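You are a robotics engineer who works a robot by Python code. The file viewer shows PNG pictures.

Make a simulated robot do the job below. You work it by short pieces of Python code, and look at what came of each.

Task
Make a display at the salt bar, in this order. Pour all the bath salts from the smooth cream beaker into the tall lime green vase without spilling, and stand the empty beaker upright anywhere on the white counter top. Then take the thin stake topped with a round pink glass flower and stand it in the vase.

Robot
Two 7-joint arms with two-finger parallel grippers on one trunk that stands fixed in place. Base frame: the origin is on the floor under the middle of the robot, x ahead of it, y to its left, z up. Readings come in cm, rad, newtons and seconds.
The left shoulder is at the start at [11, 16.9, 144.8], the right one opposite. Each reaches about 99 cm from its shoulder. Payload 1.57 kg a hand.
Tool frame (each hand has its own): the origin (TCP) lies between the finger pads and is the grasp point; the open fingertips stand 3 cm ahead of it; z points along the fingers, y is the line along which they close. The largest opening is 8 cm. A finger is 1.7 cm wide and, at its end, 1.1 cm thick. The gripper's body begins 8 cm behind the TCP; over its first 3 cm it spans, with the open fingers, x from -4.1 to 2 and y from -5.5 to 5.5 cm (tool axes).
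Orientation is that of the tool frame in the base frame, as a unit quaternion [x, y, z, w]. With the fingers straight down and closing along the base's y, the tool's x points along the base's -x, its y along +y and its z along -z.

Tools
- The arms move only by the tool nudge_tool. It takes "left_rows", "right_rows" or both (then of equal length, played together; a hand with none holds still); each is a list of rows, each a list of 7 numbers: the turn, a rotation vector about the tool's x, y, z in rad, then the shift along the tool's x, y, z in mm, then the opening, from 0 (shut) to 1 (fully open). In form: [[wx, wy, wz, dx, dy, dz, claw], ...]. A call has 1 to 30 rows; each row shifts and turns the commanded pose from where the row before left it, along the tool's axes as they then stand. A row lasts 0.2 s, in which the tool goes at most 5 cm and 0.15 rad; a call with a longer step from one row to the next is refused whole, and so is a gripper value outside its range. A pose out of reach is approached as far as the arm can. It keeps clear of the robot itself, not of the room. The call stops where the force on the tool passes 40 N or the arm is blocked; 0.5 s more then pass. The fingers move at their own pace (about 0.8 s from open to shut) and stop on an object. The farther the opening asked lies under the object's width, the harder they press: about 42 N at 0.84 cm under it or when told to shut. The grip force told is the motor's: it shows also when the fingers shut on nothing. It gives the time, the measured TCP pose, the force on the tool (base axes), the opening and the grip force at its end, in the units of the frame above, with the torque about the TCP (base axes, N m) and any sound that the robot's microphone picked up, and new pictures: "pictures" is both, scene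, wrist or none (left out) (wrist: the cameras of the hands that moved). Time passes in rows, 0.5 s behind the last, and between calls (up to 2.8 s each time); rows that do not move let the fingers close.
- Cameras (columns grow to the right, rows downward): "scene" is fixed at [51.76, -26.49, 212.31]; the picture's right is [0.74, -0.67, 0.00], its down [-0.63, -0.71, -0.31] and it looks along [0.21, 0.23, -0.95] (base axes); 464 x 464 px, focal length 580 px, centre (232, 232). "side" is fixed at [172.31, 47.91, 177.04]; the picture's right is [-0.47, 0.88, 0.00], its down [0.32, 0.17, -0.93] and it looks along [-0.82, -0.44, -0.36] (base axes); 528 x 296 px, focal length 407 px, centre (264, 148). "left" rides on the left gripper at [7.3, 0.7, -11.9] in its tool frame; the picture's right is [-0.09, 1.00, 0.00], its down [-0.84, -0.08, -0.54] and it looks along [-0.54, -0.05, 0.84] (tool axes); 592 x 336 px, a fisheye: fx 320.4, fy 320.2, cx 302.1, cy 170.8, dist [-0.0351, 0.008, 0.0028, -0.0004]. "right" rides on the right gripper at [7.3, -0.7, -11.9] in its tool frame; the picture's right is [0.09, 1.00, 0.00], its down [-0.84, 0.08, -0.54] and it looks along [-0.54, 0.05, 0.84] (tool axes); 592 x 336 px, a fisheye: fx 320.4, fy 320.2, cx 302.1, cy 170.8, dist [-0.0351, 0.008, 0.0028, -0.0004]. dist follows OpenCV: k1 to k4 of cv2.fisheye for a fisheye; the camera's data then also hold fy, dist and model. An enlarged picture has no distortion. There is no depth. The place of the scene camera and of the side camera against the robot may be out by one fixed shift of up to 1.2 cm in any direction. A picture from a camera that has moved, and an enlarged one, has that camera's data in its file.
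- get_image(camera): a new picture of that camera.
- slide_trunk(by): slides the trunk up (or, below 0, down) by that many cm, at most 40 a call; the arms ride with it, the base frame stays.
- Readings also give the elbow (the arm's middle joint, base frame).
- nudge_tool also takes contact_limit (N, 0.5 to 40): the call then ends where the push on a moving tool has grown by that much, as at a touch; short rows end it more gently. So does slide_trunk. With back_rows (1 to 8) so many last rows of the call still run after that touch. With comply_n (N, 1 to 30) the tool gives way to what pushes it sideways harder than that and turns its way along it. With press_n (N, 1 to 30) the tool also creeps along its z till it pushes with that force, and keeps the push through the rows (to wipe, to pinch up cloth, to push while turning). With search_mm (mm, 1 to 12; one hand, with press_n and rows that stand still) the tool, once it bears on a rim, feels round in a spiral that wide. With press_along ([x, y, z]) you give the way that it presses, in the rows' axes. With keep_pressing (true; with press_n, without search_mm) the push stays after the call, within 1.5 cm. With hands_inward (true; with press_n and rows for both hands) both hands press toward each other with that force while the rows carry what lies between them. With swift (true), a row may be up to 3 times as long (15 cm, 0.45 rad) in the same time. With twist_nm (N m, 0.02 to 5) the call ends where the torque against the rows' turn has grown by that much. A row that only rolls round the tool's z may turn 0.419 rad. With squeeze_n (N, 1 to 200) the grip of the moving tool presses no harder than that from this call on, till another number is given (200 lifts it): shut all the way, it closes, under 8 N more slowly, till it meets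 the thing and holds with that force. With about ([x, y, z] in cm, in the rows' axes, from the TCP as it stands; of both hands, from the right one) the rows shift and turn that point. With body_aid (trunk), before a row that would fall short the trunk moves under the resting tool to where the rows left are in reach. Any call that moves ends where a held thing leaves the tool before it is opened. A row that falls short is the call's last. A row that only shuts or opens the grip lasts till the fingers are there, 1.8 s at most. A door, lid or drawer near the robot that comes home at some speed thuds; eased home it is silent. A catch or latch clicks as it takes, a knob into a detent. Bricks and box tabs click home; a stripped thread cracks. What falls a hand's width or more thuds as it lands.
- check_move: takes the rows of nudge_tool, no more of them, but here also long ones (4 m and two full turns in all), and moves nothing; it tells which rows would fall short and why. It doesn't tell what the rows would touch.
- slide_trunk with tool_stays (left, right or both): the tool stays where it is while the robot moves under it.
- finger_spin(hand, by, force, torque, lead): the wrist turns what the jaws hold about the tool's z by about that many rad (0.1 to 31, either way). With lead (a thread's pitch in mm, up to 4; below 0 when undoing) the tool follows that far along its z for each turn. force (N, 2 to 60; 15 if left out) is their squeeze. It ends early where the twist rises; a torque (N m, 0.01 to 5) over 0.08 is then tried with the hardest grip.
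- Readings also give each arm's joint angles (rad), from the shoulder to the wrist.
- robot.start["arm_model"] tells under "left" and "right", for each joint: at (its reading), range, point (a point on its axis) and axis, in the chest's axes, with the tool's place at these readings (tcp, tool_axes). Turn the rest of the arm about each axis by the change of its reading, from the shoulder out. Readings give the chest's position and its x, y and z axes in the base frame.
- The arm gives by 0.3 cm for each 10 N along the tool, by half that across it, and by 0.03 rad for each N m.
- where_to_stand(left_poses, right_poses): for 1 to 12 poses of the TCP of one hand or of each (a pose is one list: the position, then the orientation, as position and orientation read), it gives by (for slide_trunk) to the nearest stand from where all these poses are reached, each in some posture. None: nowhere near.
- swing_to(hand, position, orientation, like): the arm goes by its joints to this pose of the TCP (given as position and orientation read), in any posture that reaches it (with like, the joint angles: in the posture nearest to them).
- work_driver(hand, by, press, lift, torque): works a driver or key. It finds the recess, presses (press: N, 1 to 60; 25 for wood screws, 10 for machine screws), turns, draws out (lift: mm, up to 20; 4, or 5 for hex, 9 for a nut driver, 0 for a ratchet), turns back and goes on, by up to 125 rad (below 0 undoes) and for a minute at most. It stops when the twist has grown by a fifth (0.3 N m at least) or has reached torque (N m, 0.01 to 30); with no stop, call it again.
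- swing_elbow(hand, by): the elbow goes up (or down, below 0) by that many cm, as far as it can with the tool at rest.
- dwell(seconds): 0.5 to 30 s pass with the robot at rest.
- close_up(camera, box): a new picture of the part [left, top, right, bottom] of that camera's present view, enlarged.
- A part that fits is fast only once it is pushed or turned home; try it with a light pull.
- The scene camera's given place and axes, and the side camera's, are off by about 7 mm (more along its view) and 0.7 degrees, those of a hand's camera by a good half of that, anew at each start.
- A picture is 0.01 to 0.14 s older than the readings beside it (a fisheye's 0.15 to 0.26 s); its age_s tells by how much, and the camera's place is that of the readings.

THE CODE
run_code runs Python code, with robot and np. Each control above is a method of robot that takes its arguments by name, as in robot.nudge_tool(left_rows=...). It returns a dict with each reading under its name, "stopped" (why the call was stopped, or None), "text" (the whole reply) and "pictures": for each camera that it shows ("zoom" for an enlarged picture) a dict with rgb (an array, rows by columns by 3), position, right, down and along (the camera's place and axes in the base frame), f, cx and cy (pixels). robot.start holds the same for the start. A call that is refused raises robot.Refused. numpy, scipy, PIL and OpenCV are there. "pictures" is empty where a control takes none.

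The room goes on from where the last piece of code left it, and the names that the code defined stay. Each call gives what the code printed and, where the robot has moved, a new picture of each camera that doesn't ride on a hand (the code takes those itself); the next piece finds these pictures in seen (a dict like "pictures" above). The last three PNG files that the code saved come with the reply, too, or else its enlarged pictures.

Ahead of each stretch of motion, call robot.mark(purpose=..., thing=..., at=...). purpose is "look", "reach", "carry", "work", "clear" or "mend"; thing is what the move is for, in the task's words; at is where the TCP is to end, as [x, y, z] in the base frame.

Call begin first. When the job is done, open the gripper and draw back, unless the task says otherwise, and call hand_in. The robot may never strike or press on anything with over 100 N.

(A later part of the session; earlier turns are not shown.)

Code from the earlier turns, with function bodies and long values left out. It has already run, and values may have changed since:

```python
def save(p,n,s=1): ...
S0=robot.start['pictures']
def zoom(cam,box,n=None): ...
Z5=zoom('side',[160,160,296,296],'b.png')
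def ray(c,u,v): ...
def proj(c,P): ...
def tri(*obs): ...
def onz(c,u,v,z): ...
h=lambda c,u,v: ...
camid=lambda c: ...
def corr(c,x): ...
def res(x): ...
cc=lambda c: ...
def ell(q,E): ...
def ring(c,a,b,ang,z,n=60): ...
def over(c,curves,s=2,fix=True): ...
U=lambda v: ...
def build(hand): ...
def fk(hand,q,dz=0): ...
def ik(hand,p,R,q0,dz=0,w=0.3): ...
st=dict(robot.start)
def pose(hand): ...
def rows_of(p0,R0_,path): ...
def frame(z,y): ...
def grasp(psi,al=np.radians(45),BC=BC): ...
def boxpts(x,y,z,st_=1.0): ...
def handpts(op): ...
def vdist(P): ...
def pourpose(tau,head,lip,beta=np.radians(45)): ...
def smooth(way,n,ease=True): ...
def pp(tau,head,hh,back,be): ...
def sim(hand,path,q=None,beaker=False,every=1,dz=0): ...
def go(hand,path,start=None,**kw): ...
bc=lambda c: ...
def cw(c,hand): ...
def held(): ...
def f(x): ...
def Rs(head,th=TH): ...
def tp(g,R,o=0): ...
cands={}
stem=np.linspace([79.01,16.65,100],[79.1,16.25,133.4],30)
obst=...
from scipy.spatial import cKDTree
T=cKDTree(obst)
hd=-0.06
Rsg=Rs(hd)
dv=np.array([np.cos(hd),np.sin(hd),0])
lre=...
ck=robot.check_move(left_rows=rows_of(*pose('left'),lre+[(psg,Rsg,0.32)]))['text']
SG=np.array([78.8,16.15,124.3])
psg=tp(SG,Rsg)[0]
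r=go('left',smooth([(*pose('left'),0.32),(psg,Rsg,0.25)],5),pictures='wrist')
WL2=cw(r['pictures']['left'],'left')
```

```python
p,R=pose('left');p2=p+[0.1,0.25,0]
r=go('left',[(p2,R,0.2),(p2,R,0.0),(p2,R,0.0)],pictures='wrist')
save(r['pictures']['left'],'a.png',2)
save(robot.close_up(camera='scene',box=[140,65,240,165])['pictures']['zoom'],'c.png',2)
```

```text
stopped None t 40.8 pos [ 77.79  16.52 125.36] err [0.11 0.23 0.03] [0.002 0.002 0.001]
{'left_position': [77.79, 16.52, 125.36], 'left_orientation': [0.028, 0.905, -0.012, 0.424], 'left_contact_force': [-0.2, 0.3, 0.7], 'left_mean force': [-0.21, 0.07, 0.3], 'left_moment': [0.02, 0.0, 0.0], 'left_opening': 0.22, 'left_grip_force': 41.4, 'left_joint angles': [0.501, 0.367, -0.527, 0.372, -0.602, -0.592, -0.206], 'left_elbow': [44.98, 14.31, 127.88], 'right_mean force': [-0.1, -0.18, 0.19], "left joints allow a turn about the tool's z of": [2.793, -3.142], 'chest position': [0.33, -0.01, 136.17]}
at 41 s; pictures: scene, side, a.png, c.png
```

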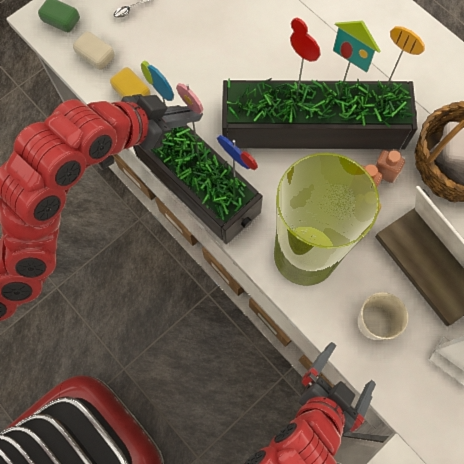

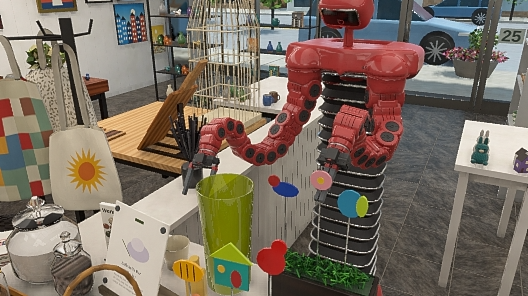

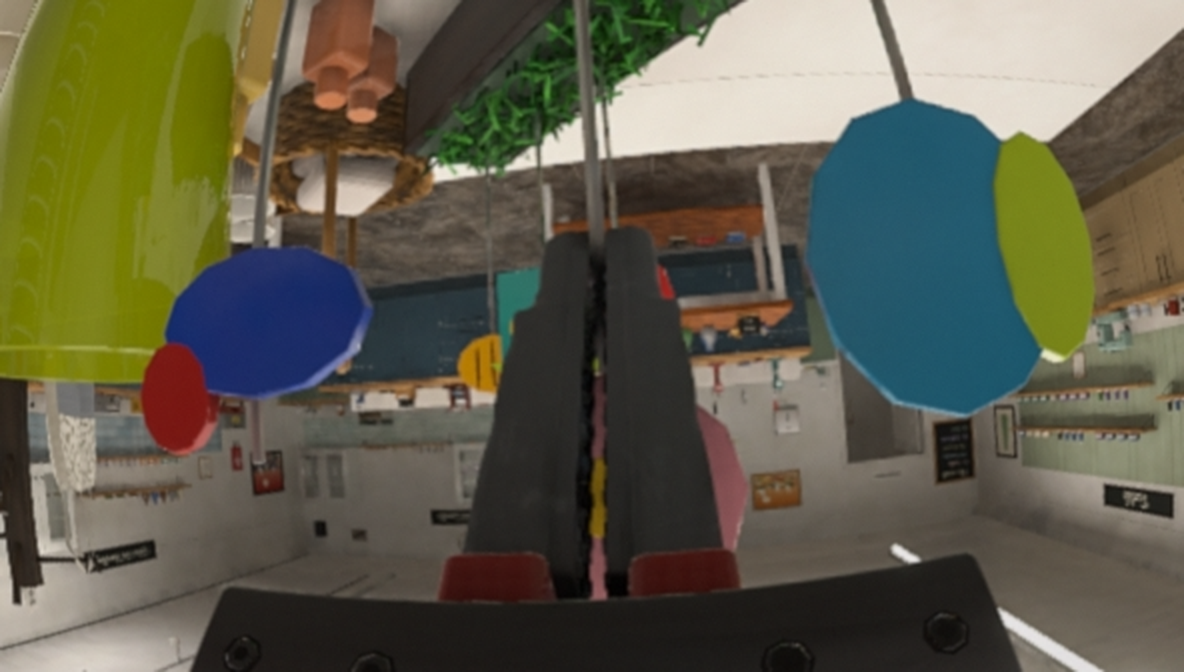

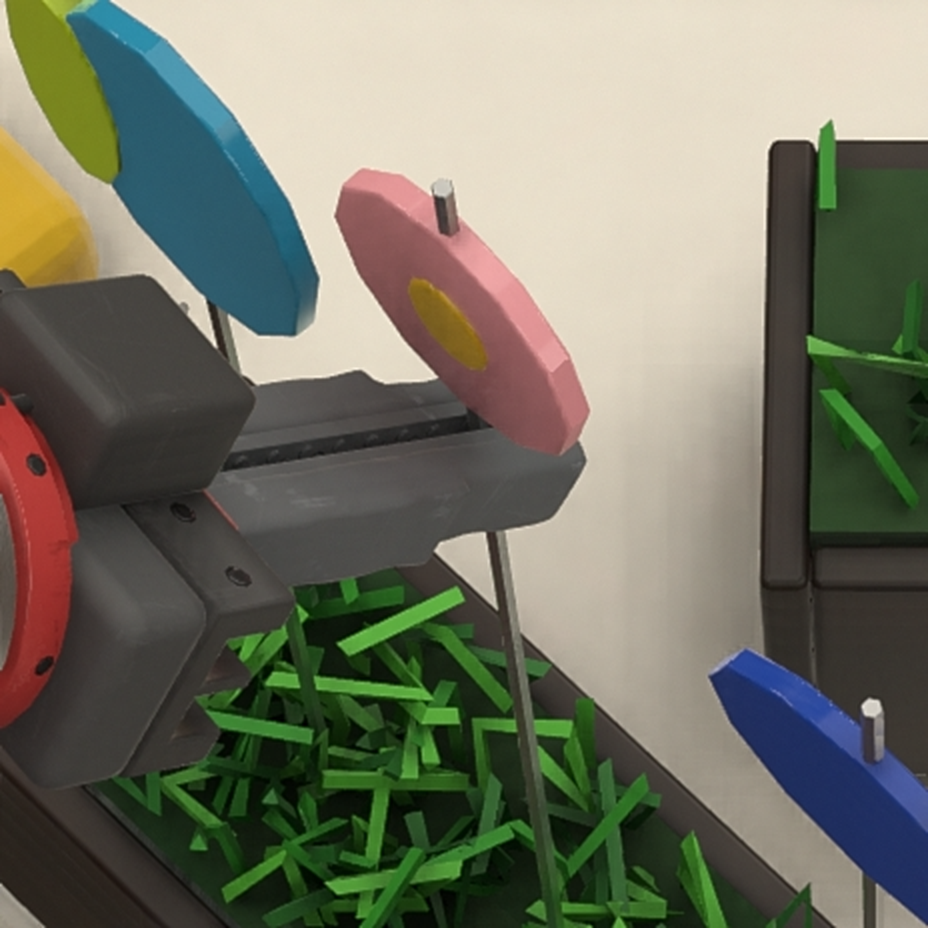

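```python
psg,Rsg=pose('left')
robot.mark(purpose='carry',thing='thin stake with the round pink glass flower',at=(psg+[0,0,12]).tolist())
r=robot.slide_trunk(by=12,contact_limit=12);st.update(r);print(r['text'])
ZS1=robot.close_up(camera='side',box=[230,110,410,296])['pictures']['zoom'];save(ZS1,'a.png',2.5)
ZS2=robot.close_up(camera='scene',box=[120,60,270,210])['pictures']['zoom'];save(ZS2,'b.png',2)
ZS3=robot.close_up(camera='side',box=[285,225,355,275])['pictures']['zoom'];save(ZS3,'c.png',2)
```

```text
time: 49.2
left_position: [77.94, 16.41, 137.49]
left_orientation: [0.028, 0.906, -0.012, 0.422]
left_contact_force: [0.1, 0.3, 0.0]
left_moment: [0.03, 0.01, 0.01]
left_opening: 0.22
left_grip_force: 42.1
left_joint angles: [0.497, 0.368, -0.52, 0.37, -0.593, -0.593, -0.201]
left_elbow: [45.09, 14.5, 139.7]
right_position: [69.83, -32.07, 123.05]
right_orientation: [-0.01, 0.924, 0.061, 0.378]
right_contact_force: [-0.5, 0.3, 0.7]
right_moment: [-0.01, -0.02, 0.03]
right_opening: 7.99
right_grip_force: 0.1
right_joint angles: [0.492, 0.244, -0.033, 0.482, 0.417, -0.651, -0.183]
right_elbow: [39.38, -30.91, 126.87]
trunk travel left (down, up): [-88.3, 0.7]
chest position: [0.51, -0.15, 148.08]
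chest axes: [[1.0, 0.0, -0.0032], [0.0, 1.0, 0.0004], [0.0032, -0.0004, 1.0]]
at 49 s; pictures: scene, side, a.png, b.png, c.png
```

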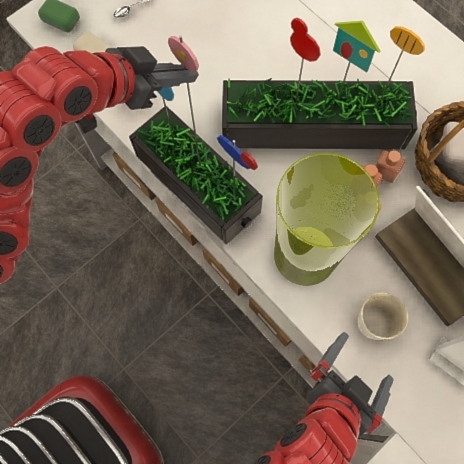

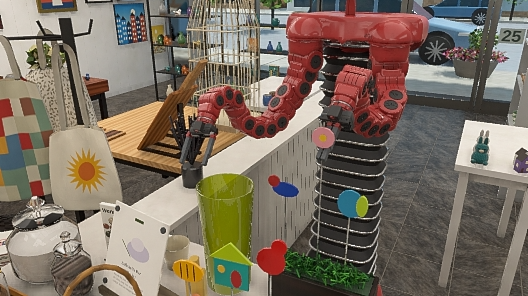

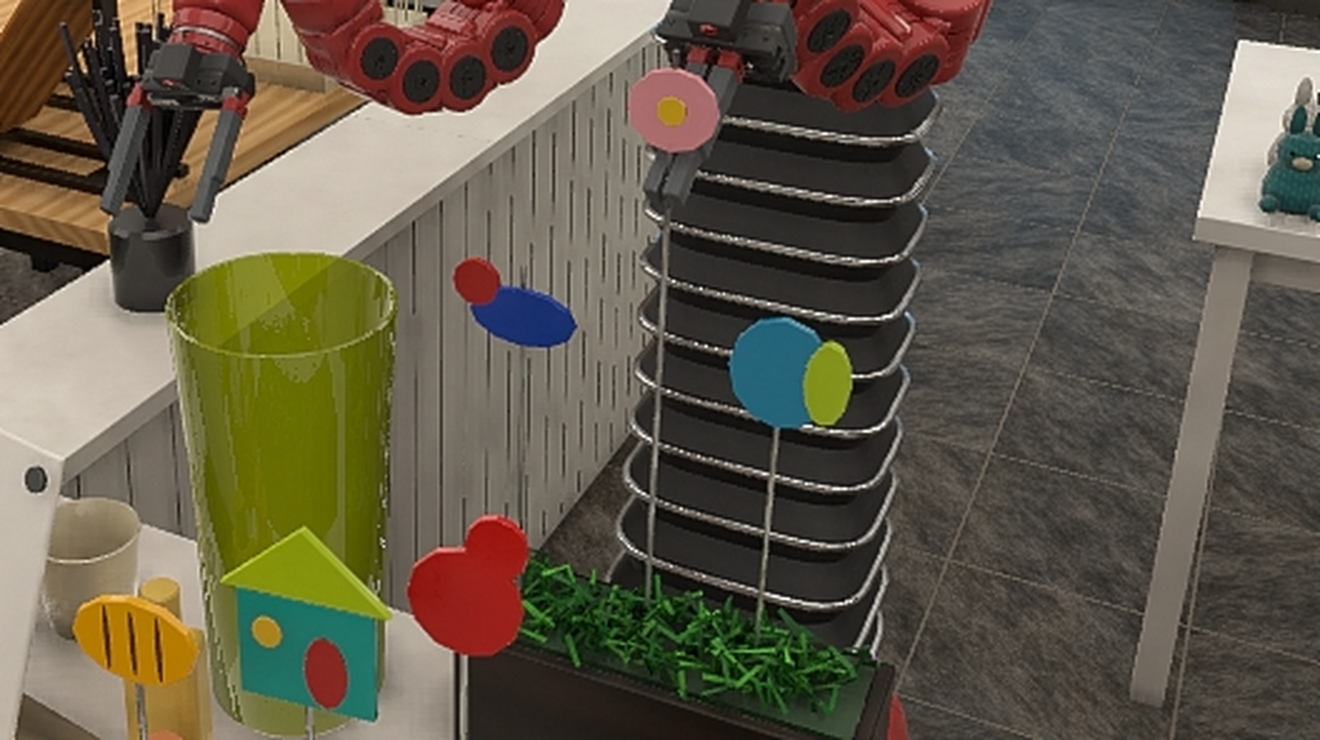

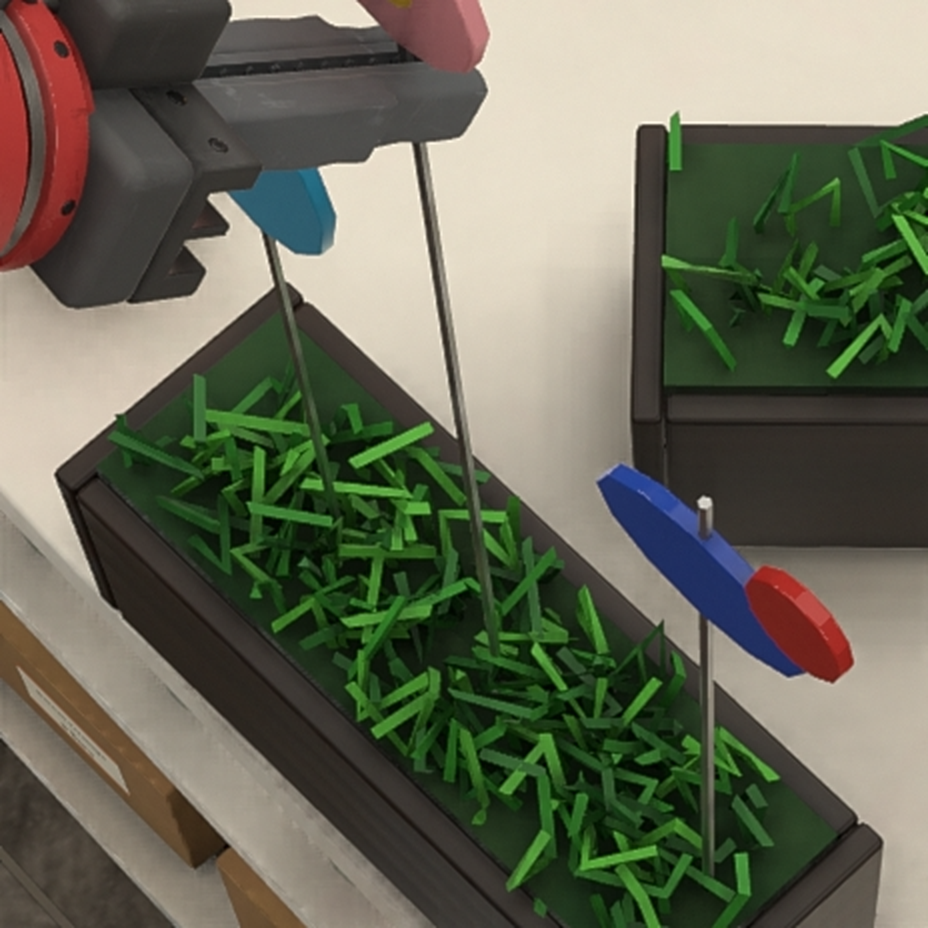

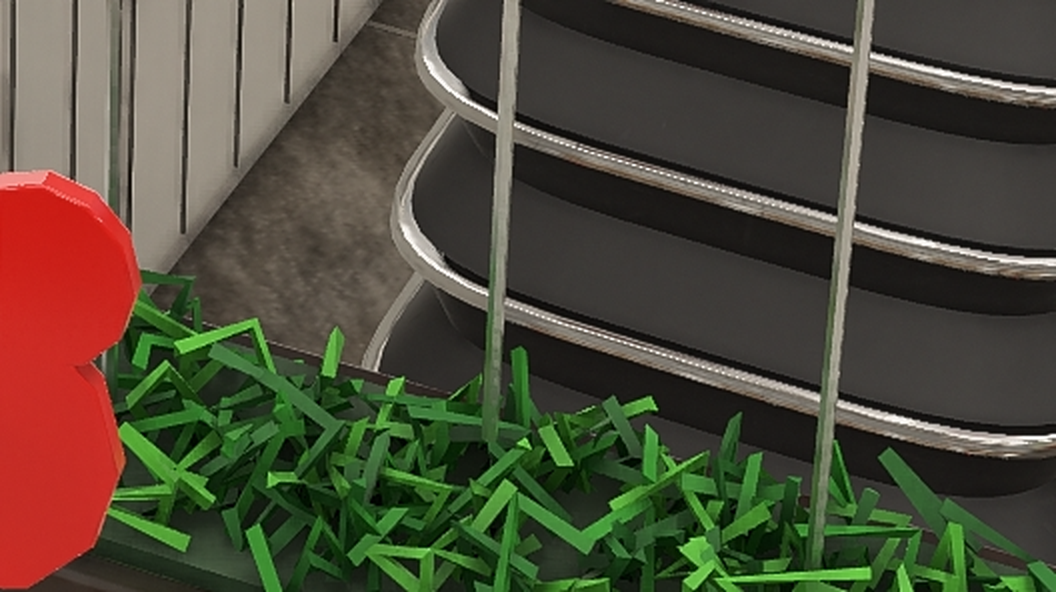

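```python
F,e=tri((cc(ZS3),245,220),(cc(ZS2),247,327));print(F,e)
p,R=pose('left');g=p+R.apply([0,0,1.4]);print(g,g-F)
Ft=R.inv().apply(F+[-0.1,-0.1,0]-p);Gt=np.array([0,0,1.4]);LS=np.linalg.norm(Ft-Gt);print(Ft,LS)
obst2=np.vstack([boxpts((78,79.6),(21,29),(120,128),.5),boxpts((79,80.5),(0,11),(121,129),.5),np.linspace([79.7,6.3,100],[79.7,6.3,128],50)]);T2=cKDTree(obst2)
for n,o in dict(red=[(cc(S0['scene']),717/2.4,62/2.4),(cc(Z5),375,188)],house=[(cc(S0['scene']),868/2.4,51/2.4),(cc(Z5),271,180)]).items():print(n,tri(*o))
def byfoot(foot,hd,th):
    R=Rs(hd,np.radians(th));return(np.array(foot,float)-R.apply(Ft),R,0)
VC=np.array([84.9,-9.8,124.3])
way=[(p,R,0),byfoot([80,16,116],-0.1,38),byfoot([83.5,12,128.5],-0.22,32),byfoot([85.5,2,131.5],-0.33,29),byfoot([85.2,-8,130],-0.42,29),byfoot([84.9,-9.8,126.5],-0.43,30)]
tr=smooth(way,19)
def simS(path,q=None):
    q=np.array(st['left_joint angles']) if q is None else q
    for p,R,g in path:
        q,e=ik('left',p,R,q,12);sp=R.apply(np.linspace(Ft,Gt,60))+p
        print(p.round(1),'foot',sp[0].round(1),q.round(2),round(e,2),'stakes',T2.query(sp)[0].min().round(1),T2.query(R.apply(handpts(g*8))+p)[0].min().round(1),'vase',vdist(sp).min().round(1),vdist(R.apply(handpts(g*8))+p).min().round(1))
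    return q
q=simS(tr)
lo=smooth([way[-1],byfoot([84.9,-9.8,110],-0.43,34),byfoot([84.9,-9.8,95],-0.43,35)],11)
q=simS(lo,q)
print(robot.check_move(left_rows=rows_of(p,R,tr+lo))['text'])
```

```text
[ 79.144  16.54  103.336] [0.11, 0.11]
[ 79.01   16.346 136.589] [-0.134 -0.194 33.254]
[25.436  0.033 22.82 ] 33.253655671661406
red (array([104.904,  16.695, 124.75 ]), [0.19, 0.19])
house (array([111.892,   8.812, 127.393]), [0.03, 0.03])
[ 77.9  16.4 138.6] foot [ 79.1  16.4 104.5] [ 0.52  0.39 -0.51  0.36 -0.54 -0.59 -0.16] 0.0 stakes 4.6 8.0 vase 18.6 20.6
[ 77.9  16.4 140.7] foot [ 79.2  16.4 106.6] [ 0.53  0.41 -0.5   0.35 -0.49 -0.61 -0.12] 0.0 stakes 4.7 9.9 vase 18.5 21.9
[ 77.8  16.3 143.6] foot [ 79.4  16.3 109.4] [ 0.55  0.44 -0.48  0.34 -0.4  -0.62 -0.07] 0.0 stakes 4.7 12.6 vase 18.4 23.7
[ 77.8  16.3 146.4] foot [ 79.6  16.2 112.3] [ 0.56  0.48 -0.46  0.33 -0.29 -0.63 -0.02] 0.0 stakes 4.8 15.4 vase 18.3 25.8
[ 77.7  16.2 149.4] foot [ 79.9  16.  115.3] [ 0.56  0.51 -0.42  0.32 -0.18 -0.64  0.03] 0.0 stakes 4.9 18.2 vase 18.1 28.1
[ 77.7  16.1 152.4] foot [ 80.4  15.8 118.3] [ 0.55  0.54 -0.38  0.3  -0.05 -0.64  0.07] 0.0 stakes 4.8 21.2 vase 17.9 30.5
[ 77.6  15.9 155.4] foot [ 81.1  15.4 121.4] [ 0.54  0.57 -0.34  0.29  0.06 -0.63  0.09] 0.0 stakes 4.5 24.1 vase 17.3 32.9
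[ 77.6  15.4 158.1] foot [ 81.9  14.7 124.2] [ 0.52  0.6  -0.3   0.27  0.16 -0.62  0.1 ] 0.0 stakes 3.9 26.8 vase 16.4 35.1
[ 77.7  14.5 160.5] foot [ 82.8  13.5 126.7] [ 0.51  0.63 -0.28  0.25  0.23 -0.6   0.1 ] 0.0 stakes 3.3 29.2 vase 15.4 36.9
[ 77.8  13.1 162.3] foot [ 83.6  11.8 128.7] [ 0.47  0.65 -0.26  0.23  0.28 -0.59  0.1 ] 0.0 stakes 3.1 31.0 vase 14.0 38.1
[ 77.9  11.  163.5] foot [ 84.3   9.4 130. ] [ 0.35  0.65 -0.2   0.23  0.27 -0.59  0.06] 0.0 stakes 4.0 32.3 vase 12.3 38.6
[ 78.1   8.4 164.3] foot [ 85.    6.5 130.8] [ 0.23  0.65 -0.15  0.23  0.26 -0.59  0.03] 0.0 stakes 4.8 33.0 vase 10.3 38.6
[ 78.3   5.5 164.7] foot [ 85.4   3.2 131.4] [ 0.1   0.65 -0.11  0.23  0.24 -0.59  0.01] 0.01 stakes 5.4 33.5 vase 8.4 38.6
[ 78.3   2.4 165. ] foot [ 85.6  -0.2 131.7] [-0.08  0.65 -0.03  0.22  0.2  -0.59 -0.05] 0.02 stakes 5.8 33.8 vase 7.4 38.5
[ 78.2  -0.6 165. ] foot [ 85.6  -3.5 131.8] [-0.2   0.65  0.01  0.22  0.18 -0.58 -0.07] 0.2 stakes 6.7 33.8 vase 7.6 38.4
[ 78.2  -3.3 164.4] foot [ 85.4  -6.3 131.2] [-0.24  0.65  0.01  0.21  0.16 -0.57 -0.07] 0.16 stakes 8.3 33.4 vase 8.3 37.8
[ 78.3  -5.3 162.9] foot [ 85.1  -8.4 129.5] [-0.26  0.64 -0.    0.21  0.14 -0.56 -0.06] 0.0 stakes 9.5 32.0 vase 8.5 36.3
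[ 78.4  -6.4 161. ] foot [ 85.   -9.4 127.6] [-0.26  0.62 -0.01  0.22  0.13 -0.56 -0.05] 0.0 stakes 10.1 30.3 vase 8.4 34.5
[ 78.5  -6.9 159.9] foot [ 84.9  -9.8 126.5] [-0.27  0.61 -0.02  0.23  0.12 -0.56 -0.05] 0.0 stakes 10.3 29.4 vase 8.5 33.5
[ 78.7  -7.  158.6] foot [ 84.9  -9.8 125.1] [-0.27  0.6  -0.02  0.24  0.12 -0.57 -0.05] 0.0 stakes 10.2 28.2 vase 8.3 32.2
[ 79.1  -7.2 156.2] foot [ 85.   -9.8 122.6] [-0.27  0.57 -0.02  0.25  0.11 -0.57 -0.05] 0.0 stakes 10.0 25.8 vase 7.9 29.7
[ 79.6  -7.4 152.9] foot [ 85.   -9.8 119.2] [-0.27  0.54 -0.02  0.27  0.11 -0.56 -0.05] 0.0 stakes 9.7 22.7 vase 7.5 26.5
[ 80.   -7.6 149.6] foot [ 84.9  -9.8 115.8] [-0.27  0.52 -0.02  0.28  0.1  -0.56 -0.06] 0.0 stakes 9.5 19.7 vase 7.1 23.3
[ 80.4  -7.8 146.2] foot [ 84.9  -9.8 112.4] [-0.28  0.49 -0.02  0.29  0.09 -0.55 -0.06] 0.0 stakes 9.4 16.8 vase 6.8 20.1
[ 80.7  -7.9 142.9] foot [ 84.9  -9.8 109.1] [-0.28  0.46 -0.02  0.3   0.09 -0.54 -0.07] 0.0 stakes 9.3 14.0 vase 6.6 17.0
[ 80.9  -8.  139.6] foot [ 84.9  -9.8 105.7] [-0.28  0.44 -0.02  0.3   0.09 -0.52 -0.07] 0.0 stakes 9.2 11.5 vase 6.4 13.9
[ 81.   -8.1 136.2] foot [ 84.9  -9.8 102.3] [-0.28  0.41 -0.02  0.31  0.08 -0.5  -0.08] 0.0 stakes 9.0 9.2 vase 6.2 10.9
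[ 81.1  -8.1 132.8] foot [84.9 -9.8 98.9] [-0.28  0.39 -0.02  0.31  0.08 -0.48 -0.09] 0.0 stakes 8.9 7.2 vase 5.9 8.2
[ 81.1  -8.1 130.3] foot [84.9 -9.8 96.4] [-0.28  0.37 -0.02  0.31  0.08 -0.47 -0.09] 0.0 stakes 8.8 4.9 vase 5.7 6.2
[ 81.2  -8.1 128.9] foot [84.9 -9.8 95. ] [-0.28  0.36 -0.02  0.31  0.08 -0.46 -0.1 ] 0.0 stakes 8.8 3.8 vase 5.6 5.1
every row is in reach
at 49 s; pictures: scene, side
```

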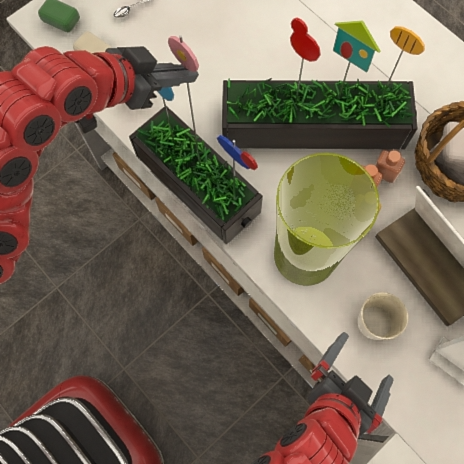

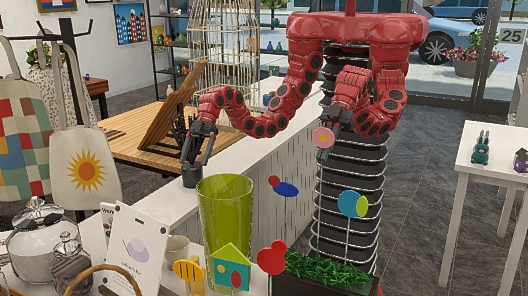

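```python
HD=-0.33;hv=np.array([np.cos(HD),np.sin(HD),0])
p,R=pose('left')
way=[(p,R,0),byfoot([80.3,16.1,116],-0.1,37.5),byfoot([84.5,12.5,128.5],-0.2,30),byfoot([86,2,131],-0.28,27.5),byfoot([85.4,-8,129.5],-0.33,28),byfoot([85.1,-9.8,126],-0.33,29.5)]
tr=smooth(way,19)
for rf,th in[(0,43),(1,43),(2,43),(0,45),(1,45),(1.5,44),(2,44),(3,43),(-1,46)]:
    end=byfoot(np.r_[VC[:2],91.2]+hv*rf,HD,th);lo=smooth([way[-1],byfoot(np.r_[VC[:2],108]+hv*rf,HD,38),end],11)
    pe,Re,_=end;qq,e=ik('left',pe,Re,q,12)
    print(rf,th,(Re.apply(Gt)+pe-VC).round(1),qq.round(2),round(e,2),vdist(Re.apply(handpts(2.5))+pe).min().round(1),T2.query(Re.apply(handpts(2.5))+pe)[0].min().round(1),robot.check_move(left_rows=rows_of(p,R,tr+lo))['text'][:150])
```

```text
0 43 [ 1.6 -0.6  0.1] [-0.36  0.49  0.    0.1  -0.02 -0.34  0.03] 0.0 3.9 2.5 every row is in reach
1 43 [ 2.5 -0.9  0.1] [-0.35  0.55 -0.   -0.01 -0.02 -0.27  0.03] 0.08 3.0 2.8 every row is in reach
2 43 [ 3.5 -1.2  0.1] [-0.35  0.56 -0.   -0.02 -0.02 -0.26  0.03] 0.96 2.2 3.2 left hand would fall short: row 29, 30 (row 29: the arm can't take that pose from this posture; short by 0.8 cm and 0.0 rad; no clear posture reaches 
0 45 [ 2.7 -1.   0. ] [-0.35  0.56 -0.   -0.01 -0.02 -0.27  0.03] 0.75 2.9 3.0 left hand would fall short: row 30 (row 30: the arm can't take that pose from this posture; short by 0.8 cm and 0.0 rad; no clear posture reaches the 
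1 45 [ 3.6 -1.3  0. ] [-0.35  0.56 -0.   -0.02 -0.02 -0.27  0.03] 1.63 2.0 3.6 left hand would fall short: row 29, 30 (row 29: the arm can't take that pose from this posture; short by 2.0 cm and 0.017 rad; no clear posture reache
1.5 44 [ 3.5 -1.3  0.1] [-0.35  0.56 -0.   -0.02 -0.02 -0.26  0.03] 1.29 2.1 3.4 left hand would fall short: row 29, 30 (row 29: the arm can't take that pose from this posture; short by 1.7 cm and 0.017 rad; no clear posture reache
2 44 [ 4.  -1.4  0.1] [-0.35  0.56 -0.   -0.02 -0.02 -0.26  0.03] 1.73 1.6 3.6 left hand would fall short: row 28, 29, 30 (row 28: the arm can't take that pose from this posture; short by 0.9 cm and 0.0 rad; no clear posture reac
3 43 [ 4.4 -1.5  0.1] [-0.35  0.55 -0.   -0.02 -0.02 -0.25  0.03] 1.85 1.2 3.7 left hand would fall short: row 28, 29, 30 (row 28: the arm can't take that pose from this posture; short by 3.1 cm and 0.017 rad; no clear posture re
-1 46 [ 2.3 -0.8 -0. ] [-0.35  0.56 -0.   -0.01 -0.02 -0.28  0.03] 0.66 3.3 3.0 left hand would fall short: row 30 (row 30: the arm can't take that pose from this posture; short by 0.6 cm and 0.0 rad; no clear posture reaches the
at 49 s; pictures: scene, side
```

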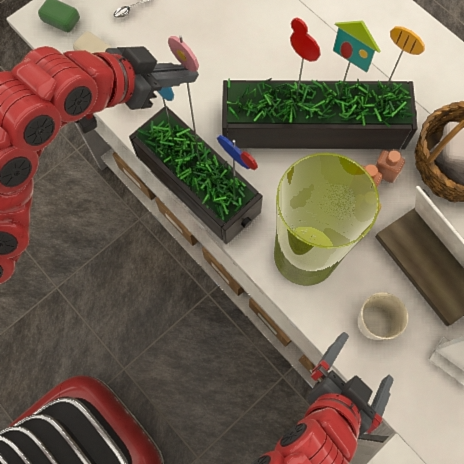

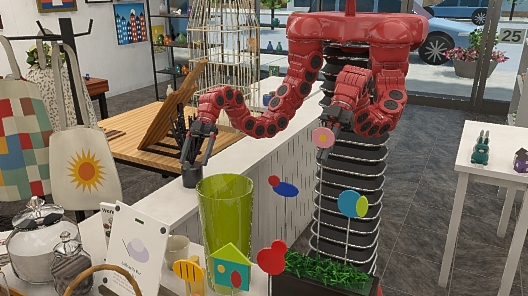

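```python
HD=-0.28;hv=np.array([np.cos(HD),np.sin(HD),0])
way[-2]=byfoot([85.4,-8,129.5],-0.3,28);way[-1]=byfoot([85.1,-9.8,126],-0.3,29.5)
tr=smooth(way,21);q=simS(tr)
ck=robot.check_move(left_rows=rows_of(*pose('left'),tr))['text'];print(ck)
end=byfoot(np.r_[VC[:2],91.2]+hv*0.6,HD,43.3)
if ck=='every row is in reach':
    robot.mark(purpose='carry',thing='thin stake with the round pink glass flower',at=end[0].tolist())
    r=go('left',tr,pictures='none')
    p,R=pose('left');sp=R.apply(np.array([Ft,Gt]))+p
    over(robot.close_up(camera='side',box=[130,10,370,220])['pictures']['zoom'],[sp[:1],sp[1:]],2.5).save('a.png')
    over(robot.close_up(camera='scene',box=[230,60,430,260])['pictures']['zoom'],[sp[:1],sp[1:]]).save('b.png')
```

```text
[ 77.9  16.4 138.5] foot [ 79.1  16.4 104.3] [ 0.52  0.39 -0.51  0.36 -0.54 -0.59 -0.16] 0.0 stakes 4.6 7.9 vase 18.6 20.5
[ 77.9  16.4 140.4] foot [ 79.3  16.4 106.2] [ 0.53  0.4  -0.51  0.35 -0.5  -0.6  -0.13] 0.0 stakes 4.7 9.6 vase 18.5 21.6
[ 77.8  16.3 142.9] foot [ 79.4  16.3 108.8] [ 0.55  0.43 -0.49  0.34 -0.42 -0.61 -0.08] 0.0 stakes 4.7 12.0 vase 18.4 23.3
[ 77.8  16.3 145.5] foot [ 79.6  16.2 111.4] [ 0.56  0.46 -0.47  0.33 -0.33 -0.63 -0.04] 0.0 stakes 4.8 14.4 vase 18.4 25.1
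[ 77.7  16.3 148.1] foot [ 80.   16.2 114. ] [ 0.56  0.49 -0.44  0.32 -0.23 -0.63  0.01] 0.0 stakes 4.8 17.0 vase 18.3 27.1
[ 77.7  16.3 150.8] foot [ 80.5  16.1 116.7] [ 0.56  0.52 -0.41  0.31 -0.13 -0.63  0.04] 0.0 stakes 4.9 19.7 vase 18.1 29.3
[ 77.6  16.3 153.5] foot [ 81.2  15.9 119.6] [ 0.56  0.55 -0.37  0.3  -0.03 -0.63  0.07] 0.0 stakes 5.0 22.4 vase 17.8 31.6
[ 77.6  16.2 156.2] foot [ 82.   15.6 122.3] [ 0.55  0.57 -0.34  0.29  0.06 -0.63  0.09] 0.0 stakes 4.7 25.0 vase 17.3 33.8
[ 77.5  15.8 158.6] foot [ 83.   14.9 124.9] [ 0.54  0.59 -0.31  0.28  0.14 -0.62  0.1 ] 0.0 stakes 4.4 27.4 vase 16.5 35.8
[ 77.5  14.9 160.6] foot [ 83.8  13.8 127.1] [ 0.53  0.61 -0.3   0.27  0.2  -0.6   0.11] 0.0 stakes 4.2 29.4 vase 15.6 37.3
[ 77.6  13.6 162.2] foot [ 84.6  12.2 128.7] [ 0.51  0.63 -0.29  0.25  0.23 -0.59  0.11] 0.0 stakes 4.2 30.9 vase 14.4 38.2
[ 77.7  11.6 163.1] foot [ 85.2   9.9 129.8] [ 0.5   0.64 -0.29  0.24  0.24 -0.58  0.13] 0.0 stakes 4.8 31.9 vase 12.7 38.5
[ 77.8   9.2 163.7] foot [ 85.7   7.3 130.5] [ 0.45  0.65 -0.29  0.23  0.23 -0.57  0.13] 0.0 stakes 5.4 32.5 vase 10.7 38.3
[ 77.8   6.5 163.9] foot [ 85.9   4.3 130.8] [ 0.38  0.65 -0.27  0.23  0.2  -0.57  0.14] 0.0 stakes 5.7 32.8 vase 8.7 38.1
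[ 77.8   3.6 164.2] foot [ 86.    1.2 131.1] [ 0.29  0.65 -0.26  0.23  0.16 -0.57  0.14] 0.0 stakes 5.9 33.0 vase 7.2 37.9
[ 77.7   0.7 164.3] foot [ 85.9  -1.8 131.2] [ 0.19  0.65 -0.24  0.23  0.11 -0.57  0.14] 0.0 stakes 6.2 33.2 vase 6.9 37.8
[ 77.5  -2.1 164.2] foot [ 85.8  -4.6 131.1] [ 0.11  0.65 -0.22  0.22  0.06 -0.56  0.15] 0.0 stakes 7.3 33.1 vase 7.3 37.7
[ 77.5  -4.4 163.5] foot [ 85.5  -6.9 130.4] [ 0.06  0.65 -0.23  0.21  0.02 -0.56  0.17] 0.0 stakes 8.7 32.6 vase 8.0 36.9
[ 77.6  -6.2 162. ] foot [ 85.3  -8.6 128.7] [ 0.05  0.64 -0.25  0.21 -0.02 -0.55  0.2 ] 0.0 stakes 9.7 31.3 vase 8.2 35.4
[ 77.9  -7.2 160.3] foot [ 85.2  -9.4 127. ] [ 0.05  0.63 -0.26  0.2  -0.05 -0.54  0.21] 0.0 stakes 10.1 29.8 vase 8.2 33.8
[ 78.1  -7.7 159.4] foot [ 85.1  -9.8 126. ] [ 0.05  0.63 -0.27  0.2  -0.07 -0.54  0.21] 0.0 stakes 10.4 29.0 vase 8.2 32.9
every row is in reach
stopped None t 53.8 pos [ 77.65  -7.86 159.16] err [-0.432 -0.196 -0.215] [-0.002 -0.004 -0.001]
{'left_position': [77.65, -7.86, 159.16], 'left_orientation': [0.129, 0.853, -0.076, 0.5], 'left_contact_force': [-0.3, -0.3, -0.9], 'left_moment': [-0.05, 0.02, 0.0], 'left_opening': 0.22, 'left_grip_force': 42.2, 'left_joint angles': [-0.058, 0.595, -0.216, 0.251, -0.115, -0.574, 0.152], 'left_elbow': [46.52, 5.02, 155.32], "left joints allow a turn about the tool's z of": [3.316, -3.142], 'chest position': [0.53, -0.17, 148.1]}
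at 54 s; pictures: scene, side, a.png, b.png
```

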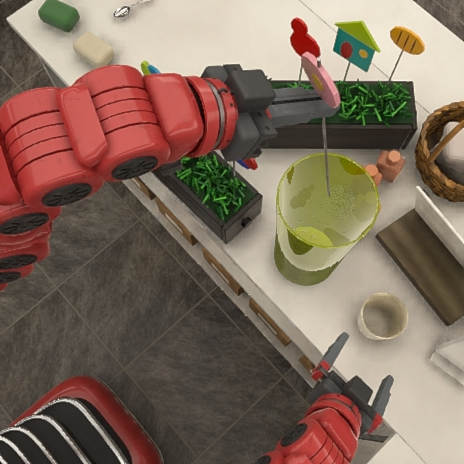

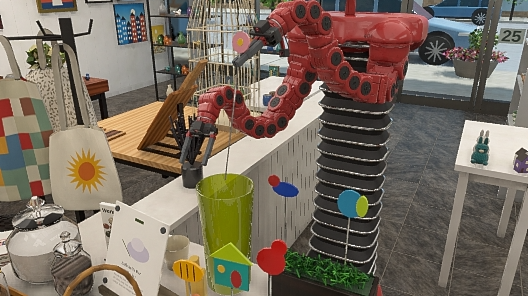

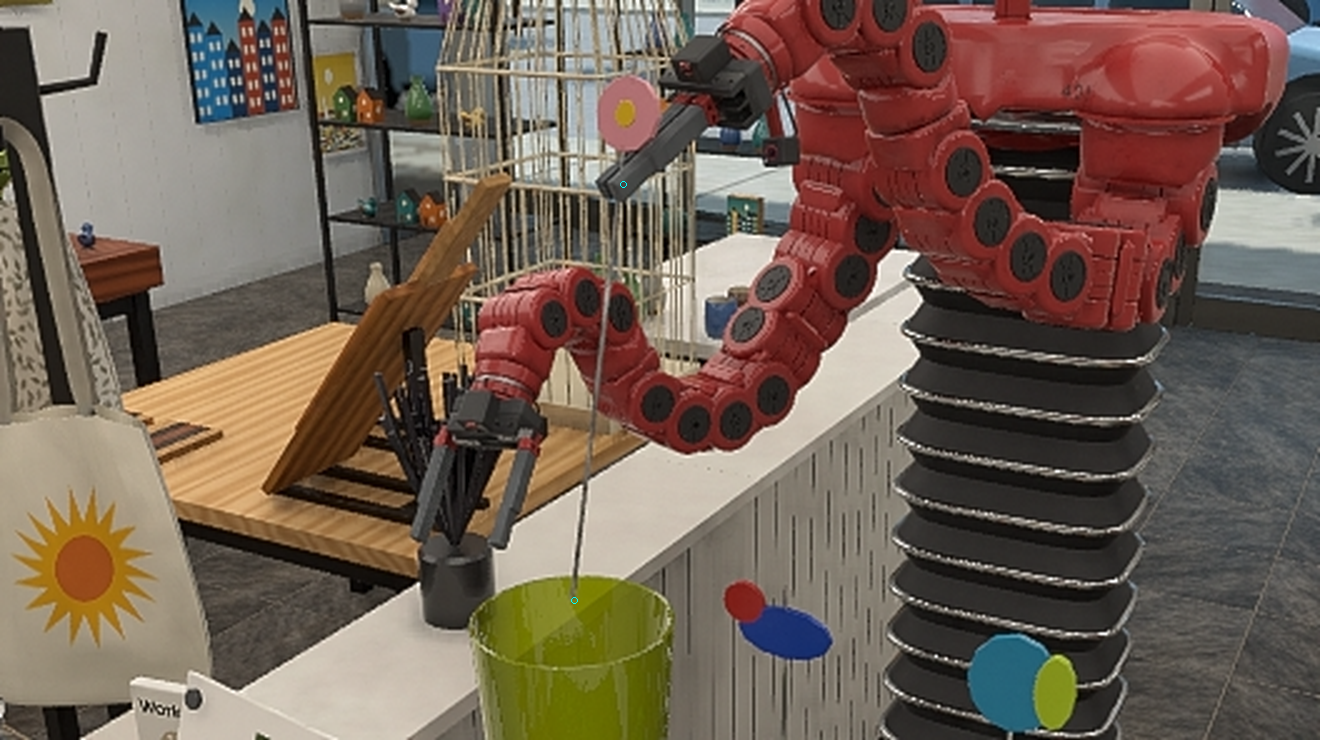

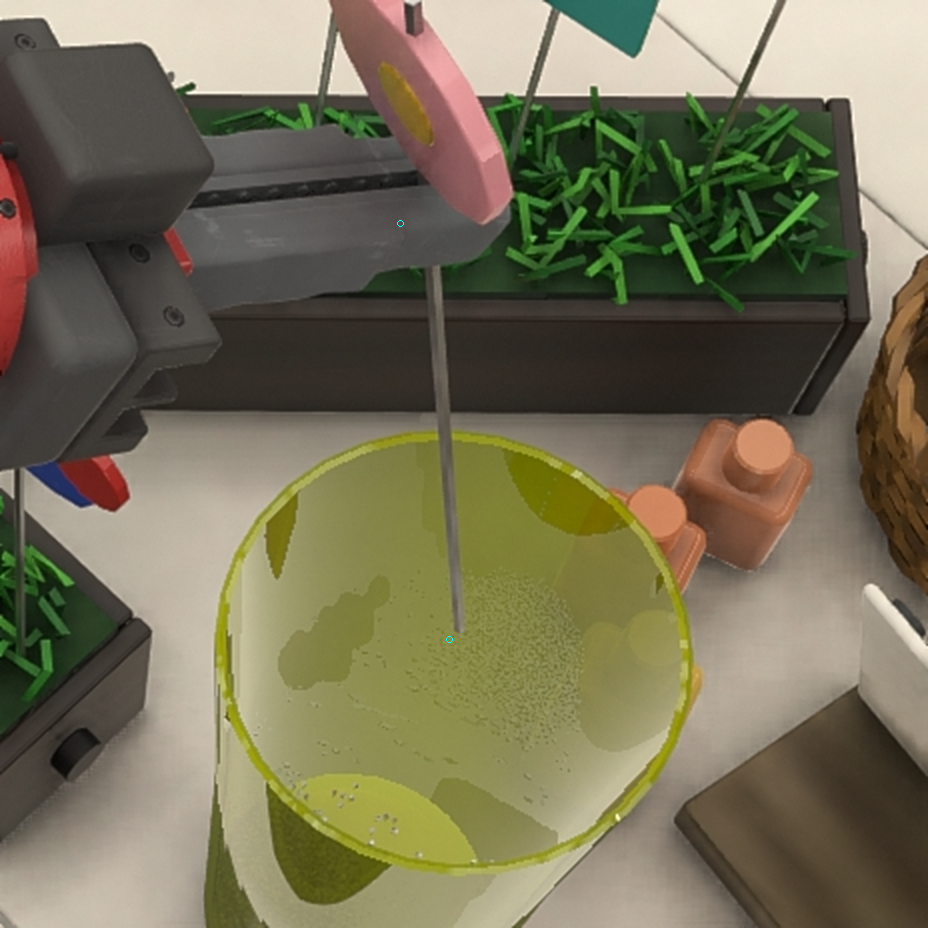

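```python
end=byfoot(np.r_[VC[:2],91.0]+hv*0.3,HD,43.3)
lo=smooth([tr[-1],byfoot(np.r_[VC[:2],109]+hv*0.3,HD,37),(end[0]+[0,0,2.8],end[1],0)],14)
q=simS(lo+[end])
ck=robot.check_move(left_rows=rows_of(*tr[-1][:2],lo+[end]))['text'];print(ck)
if ck=='every row is in reach':
    r=go('left',lo,start=tr[-1][:2],pictures='wrist')
    save(r['pictures']['left'],'c.png',2)
    save(robot.close_up(camera='side',box=[130,110,370,296])['pictures']['zoom'],'a.png',2.5)
    save(robot.close_up(camera='scene',box=[200,100,400,300])['pictures']['zoom'],'b.png',2)
```

```text
[ 78.4  -7.8 158.4] foot [ 85.1  -9.8 124.9] [-0.06  0.6  -0.21  0.23 -0.1  -0.55  0.16] 0.0 stakes 10.3 28.0 vase 8.1 31.9
[ 78.9  -7.9 156.5] foot [ 85.1  -9.8 122.9] [-0.06  0.59 -0.21  0.23 -0.12 -0.55  0.16] 0.0 stakes 10.2 26.2 vase 7.9 30.0
[ 79.5  -8.2 153.9] foot [ 85.2  -9.8 120.3] [-0.07  0.57 -0.22  0.23 -0.14 -0.54  0.15] 0.0 stakes 10.1 23.9 vase 7.7 27.6
[ 80.2  -8.4 151.4] foot [ 85.2  -9.8 117.6] [-0.07  0.56 -0.22  0.22 -0.15 -0.53  0.15] 0.0 stakes 10.0 21.6 vase 7.5 25.2
[ 80.9  -8.6 148.9] foot [ 85.2  -9.9 115. ] [-0.07  0.55 -0.22  0.22 -0.17 -0.52  0.16] 0.0 stakes 10.0 19.3 vase 7.3 22.8
[ 81.5  -8.8 146.3] foot [ 85.2  -9.9 112.4] [-0.08  0.54 -0.22  0.21 -0.18 -0.51  0.16] 0.0 stakes 10.1 17.2 vase 7.1 20.4
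[ 82.2  -9.1 143.8] foot [ 85.2  -9.9 109.7] [-0.08  0.53 -0.22  0.2  -0.18 -0.49  0.16] 0.0 stakes 10.2 15.3 vase 6.9 18.1
[ 82.8  -9.2 141.2] foot [ 85.2  -9.9 107.1] [-0.08  0.52 -0.21  0.19 -0.19 -0.47  0.17] 0.0 stakes 10.4 13.6 vase 6.7 15.8
[ 83.5  -9.4 138.6] foot [ 85.2  -9.9 104.5] [-0.09  0.52 -0.21  0.17 -0.18 -0.45  0.17] 0.0 stakes 10.6 11.8 vase 6.5 13.5
[ 84.1  -9.6 136.1] foot [ 85.2  -9.9 101.9] [-0.09  0.52 -0.2   0.15 -0.18 -0.43  0.18] 0.0 stakes 10.9 10.0 vase 6.3 11.2
[ 84.7  -9.8 133.5] foot [85.2 -9.9 99.3] [-0.1   0.52 -0.19  0.12 -0.17 -0.4   0.19] 0.0 stakes 11.2 8.4 vase 6.1 9.0
[ 85.3 -10.  130.9] foot [85.2 -9.9 96.8] [-0.12  0.53 -0.17  0.08 -0.15 -0.37  0.2 ] 0.0 stakes 11.5 6.4 vase 5.9 6.9
[ 85.7 -10.1 129. ] foot [85.2 -9.9 94.8] [-0.15  0.55 -0.15  0.04 -0.14 -0.33  0.21] 0.0 stakes 11.8 4.9 vase 5.8 5.4
[ 86.  -10.1 128. ] foot [85.2 -9.9 93.8] [-0.19  0.56 -0.12  0.01 -0.12 -0.3   0.2 ] 0.0 stakes 12.0 4.1 vase 5.7 4.6
[ 86.  -10.1 125.2] foot [85.2 -9.9 91. ] [-0.2   0.54 -0.12  0.   -0.14 -0.28  0.21] 0.0 stakes 12.1 2.8 vase 5.5 3.7
every row is in reach
stopped None t 57.2 pos [ 85.93 -10.31 127.95] err [-0.053 -0.164 -0.012] [-0.    -0.001  0.002]
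{'left_position': [85.93, -10.31, 127.95], 'left_orientation': [0.127, 0.909, -0.055, 0.393], 'left_contact_force': [-1.0, 0.0, -0.9], 'left_moment': [0.0, 0.01, 0.0], 'left_opening': 0.22, 'left_grip_force': 41.9, 'left_joint angles': [-0.131, 0.524, -0.168, 0.066, -0.162, -0.344, 0.216], 'left_elbow': [50.29, 3.39, 142.74], "left joints allow a turn about the tool's z of": [3.142, -2.967], 'chest position': [0.55, -0.2, 148.1]}
at 57 s; pictures: scene, side, c.png, a.png, b.png
```

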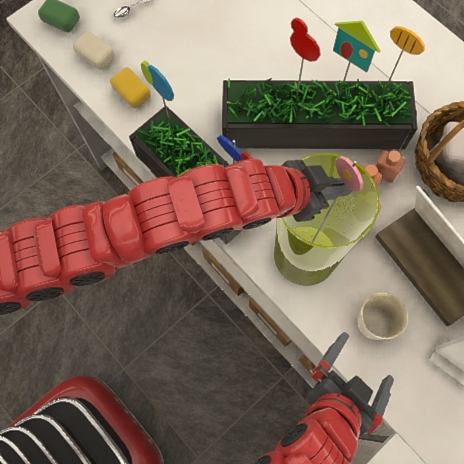

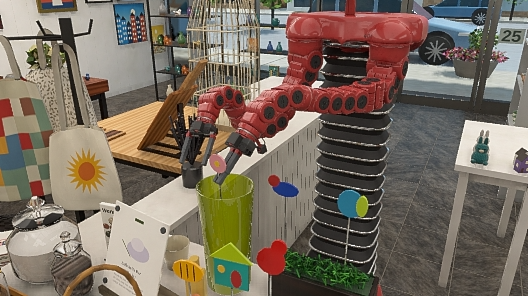

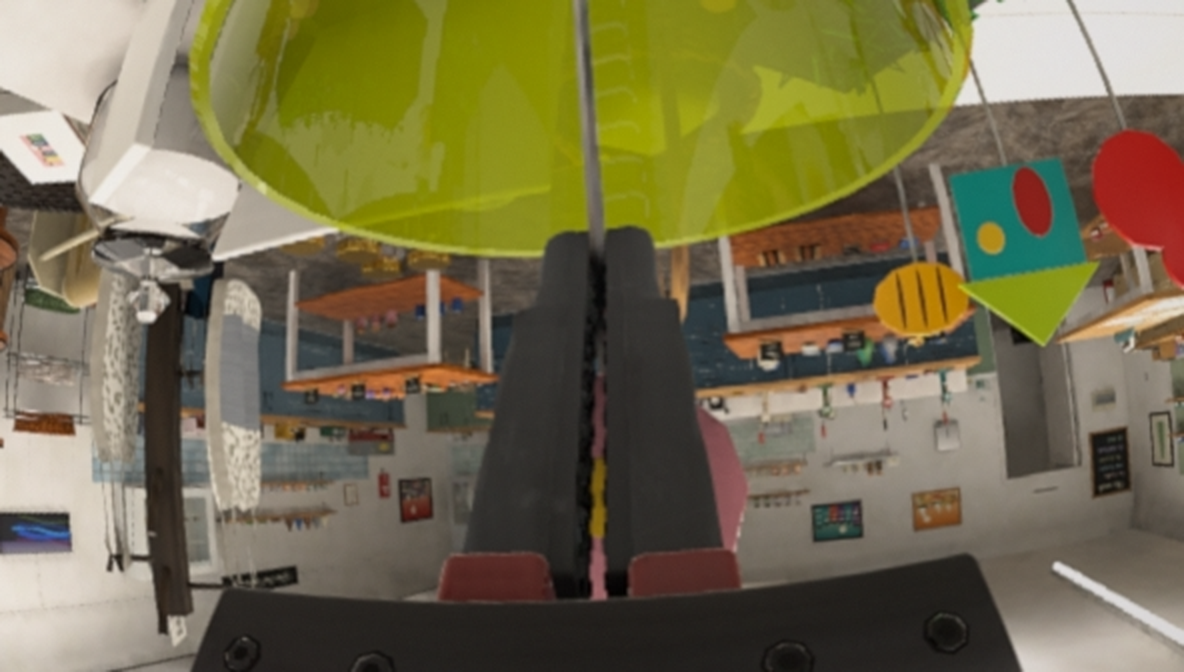

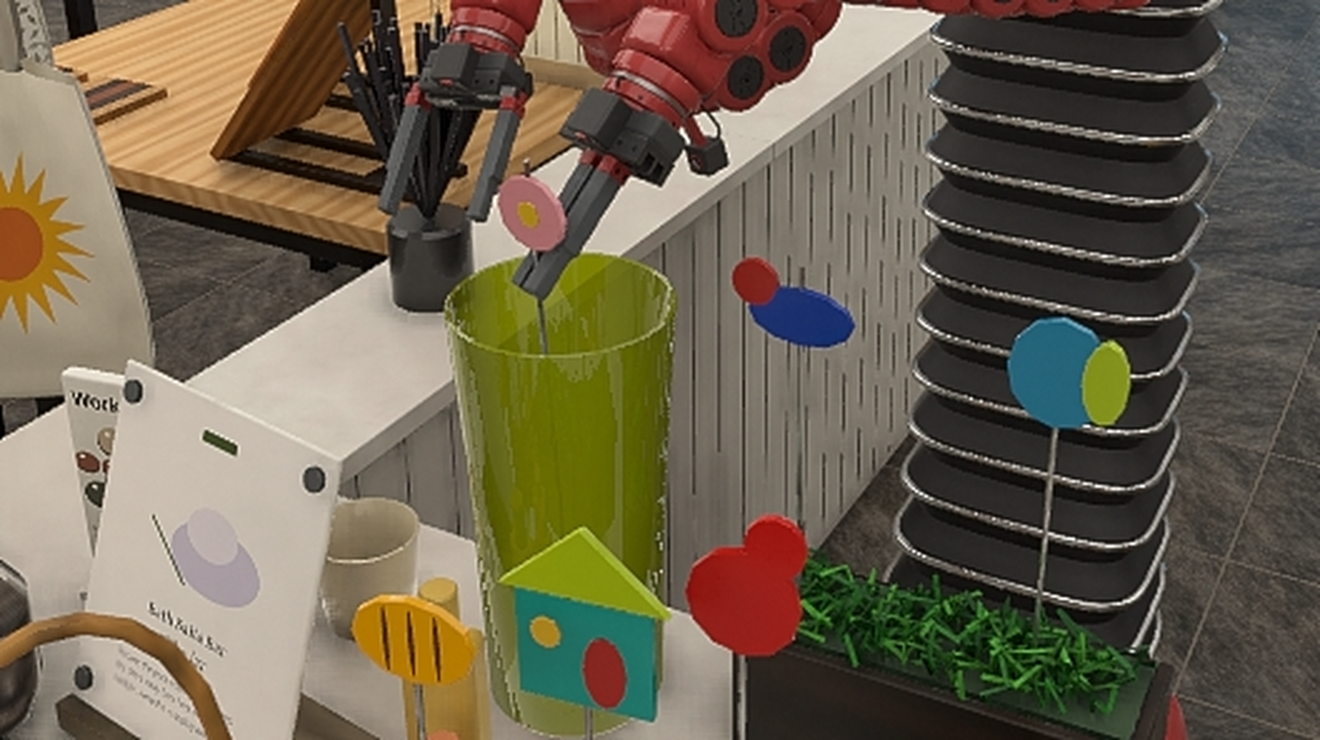

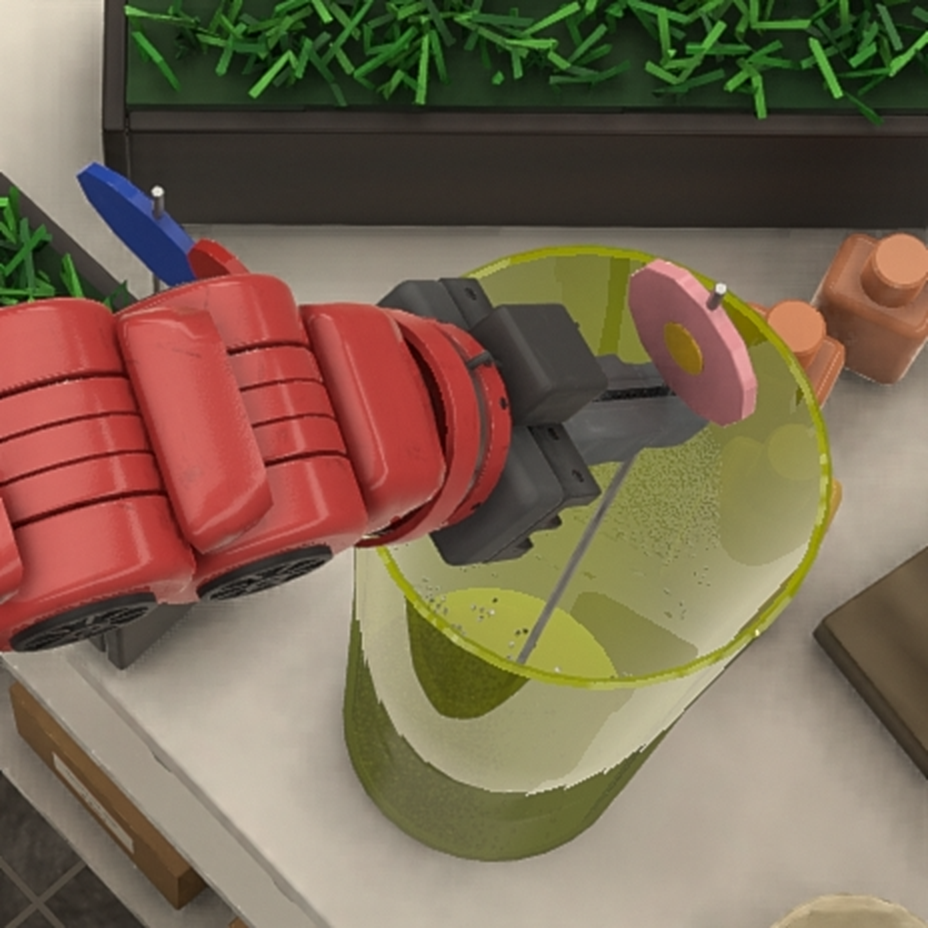

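```python
p0,R0c,_=lo[-1]
dn=[(p0-[0,0,d],R0c,0) for d in(0.4,0.8,1.2,1.6,1.9,2.2,2.4,2.6,2.8,3.0,3.2,3.4)]
print(robot.check_move(left_rows=rows_of(p0,R0c,dn))['text'])
r=go('left',dn,start=(p0,R0c),contact_limit=3,pictures='wrist')
p,R=pose('left');print('foot',R.apply(Ft)+p)
save(r['pictures']['left'],'c.png',2)
save(robot.close_up(camera='side',box=[130,110,370,296])['pictures']['zoom'],'a.png',2.5)
save(robot.close_up(camera='scene',box=[200,100,400,300])['pictures']['zoom'],'b.png',2)
```

```text
every row is in reach
stopped stopped in row 11 (left hand): the force on the tool changed by as much as was asked; the commanded pose now lies on the row's line, as far along as the tool got t 59.9 pos [ 85.88 -10.13 125.17] err [-0.103  0.016  0.608] [-0.    -0.001  0.002]
{'left_position': [85.88, -10.13, 125.17], 'left_orientation': [0.127, 0.909, -0.055, 0.393], 'left_contact_force': [-0.1, -0.6, 0.0], 'left_moment': [0.02, 0.01, 0.01], 'left_opening': 0.22, 'left_grip_force': 41.7, 'left_joint angles': [-0.136, 0.508, -0.166, 0.066, -0.18, -0.328, 0.218], 'left_elbow': [50.24, 3.13, 140.9], "left joints allow a turn about the tool's z of": [3.142, -2.967], 'chest position': [0.51, -0.22, 148.16], 'stopped in row 11 (left hand)': "the force on the tool changed by as much as was asked; the commanded pose now lies on the row's line, as far along as the tool got"}
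foot [85.119 -9.885 91.007]
at 61 s; pictures: scene, side, c.png, a.png, b.png
```

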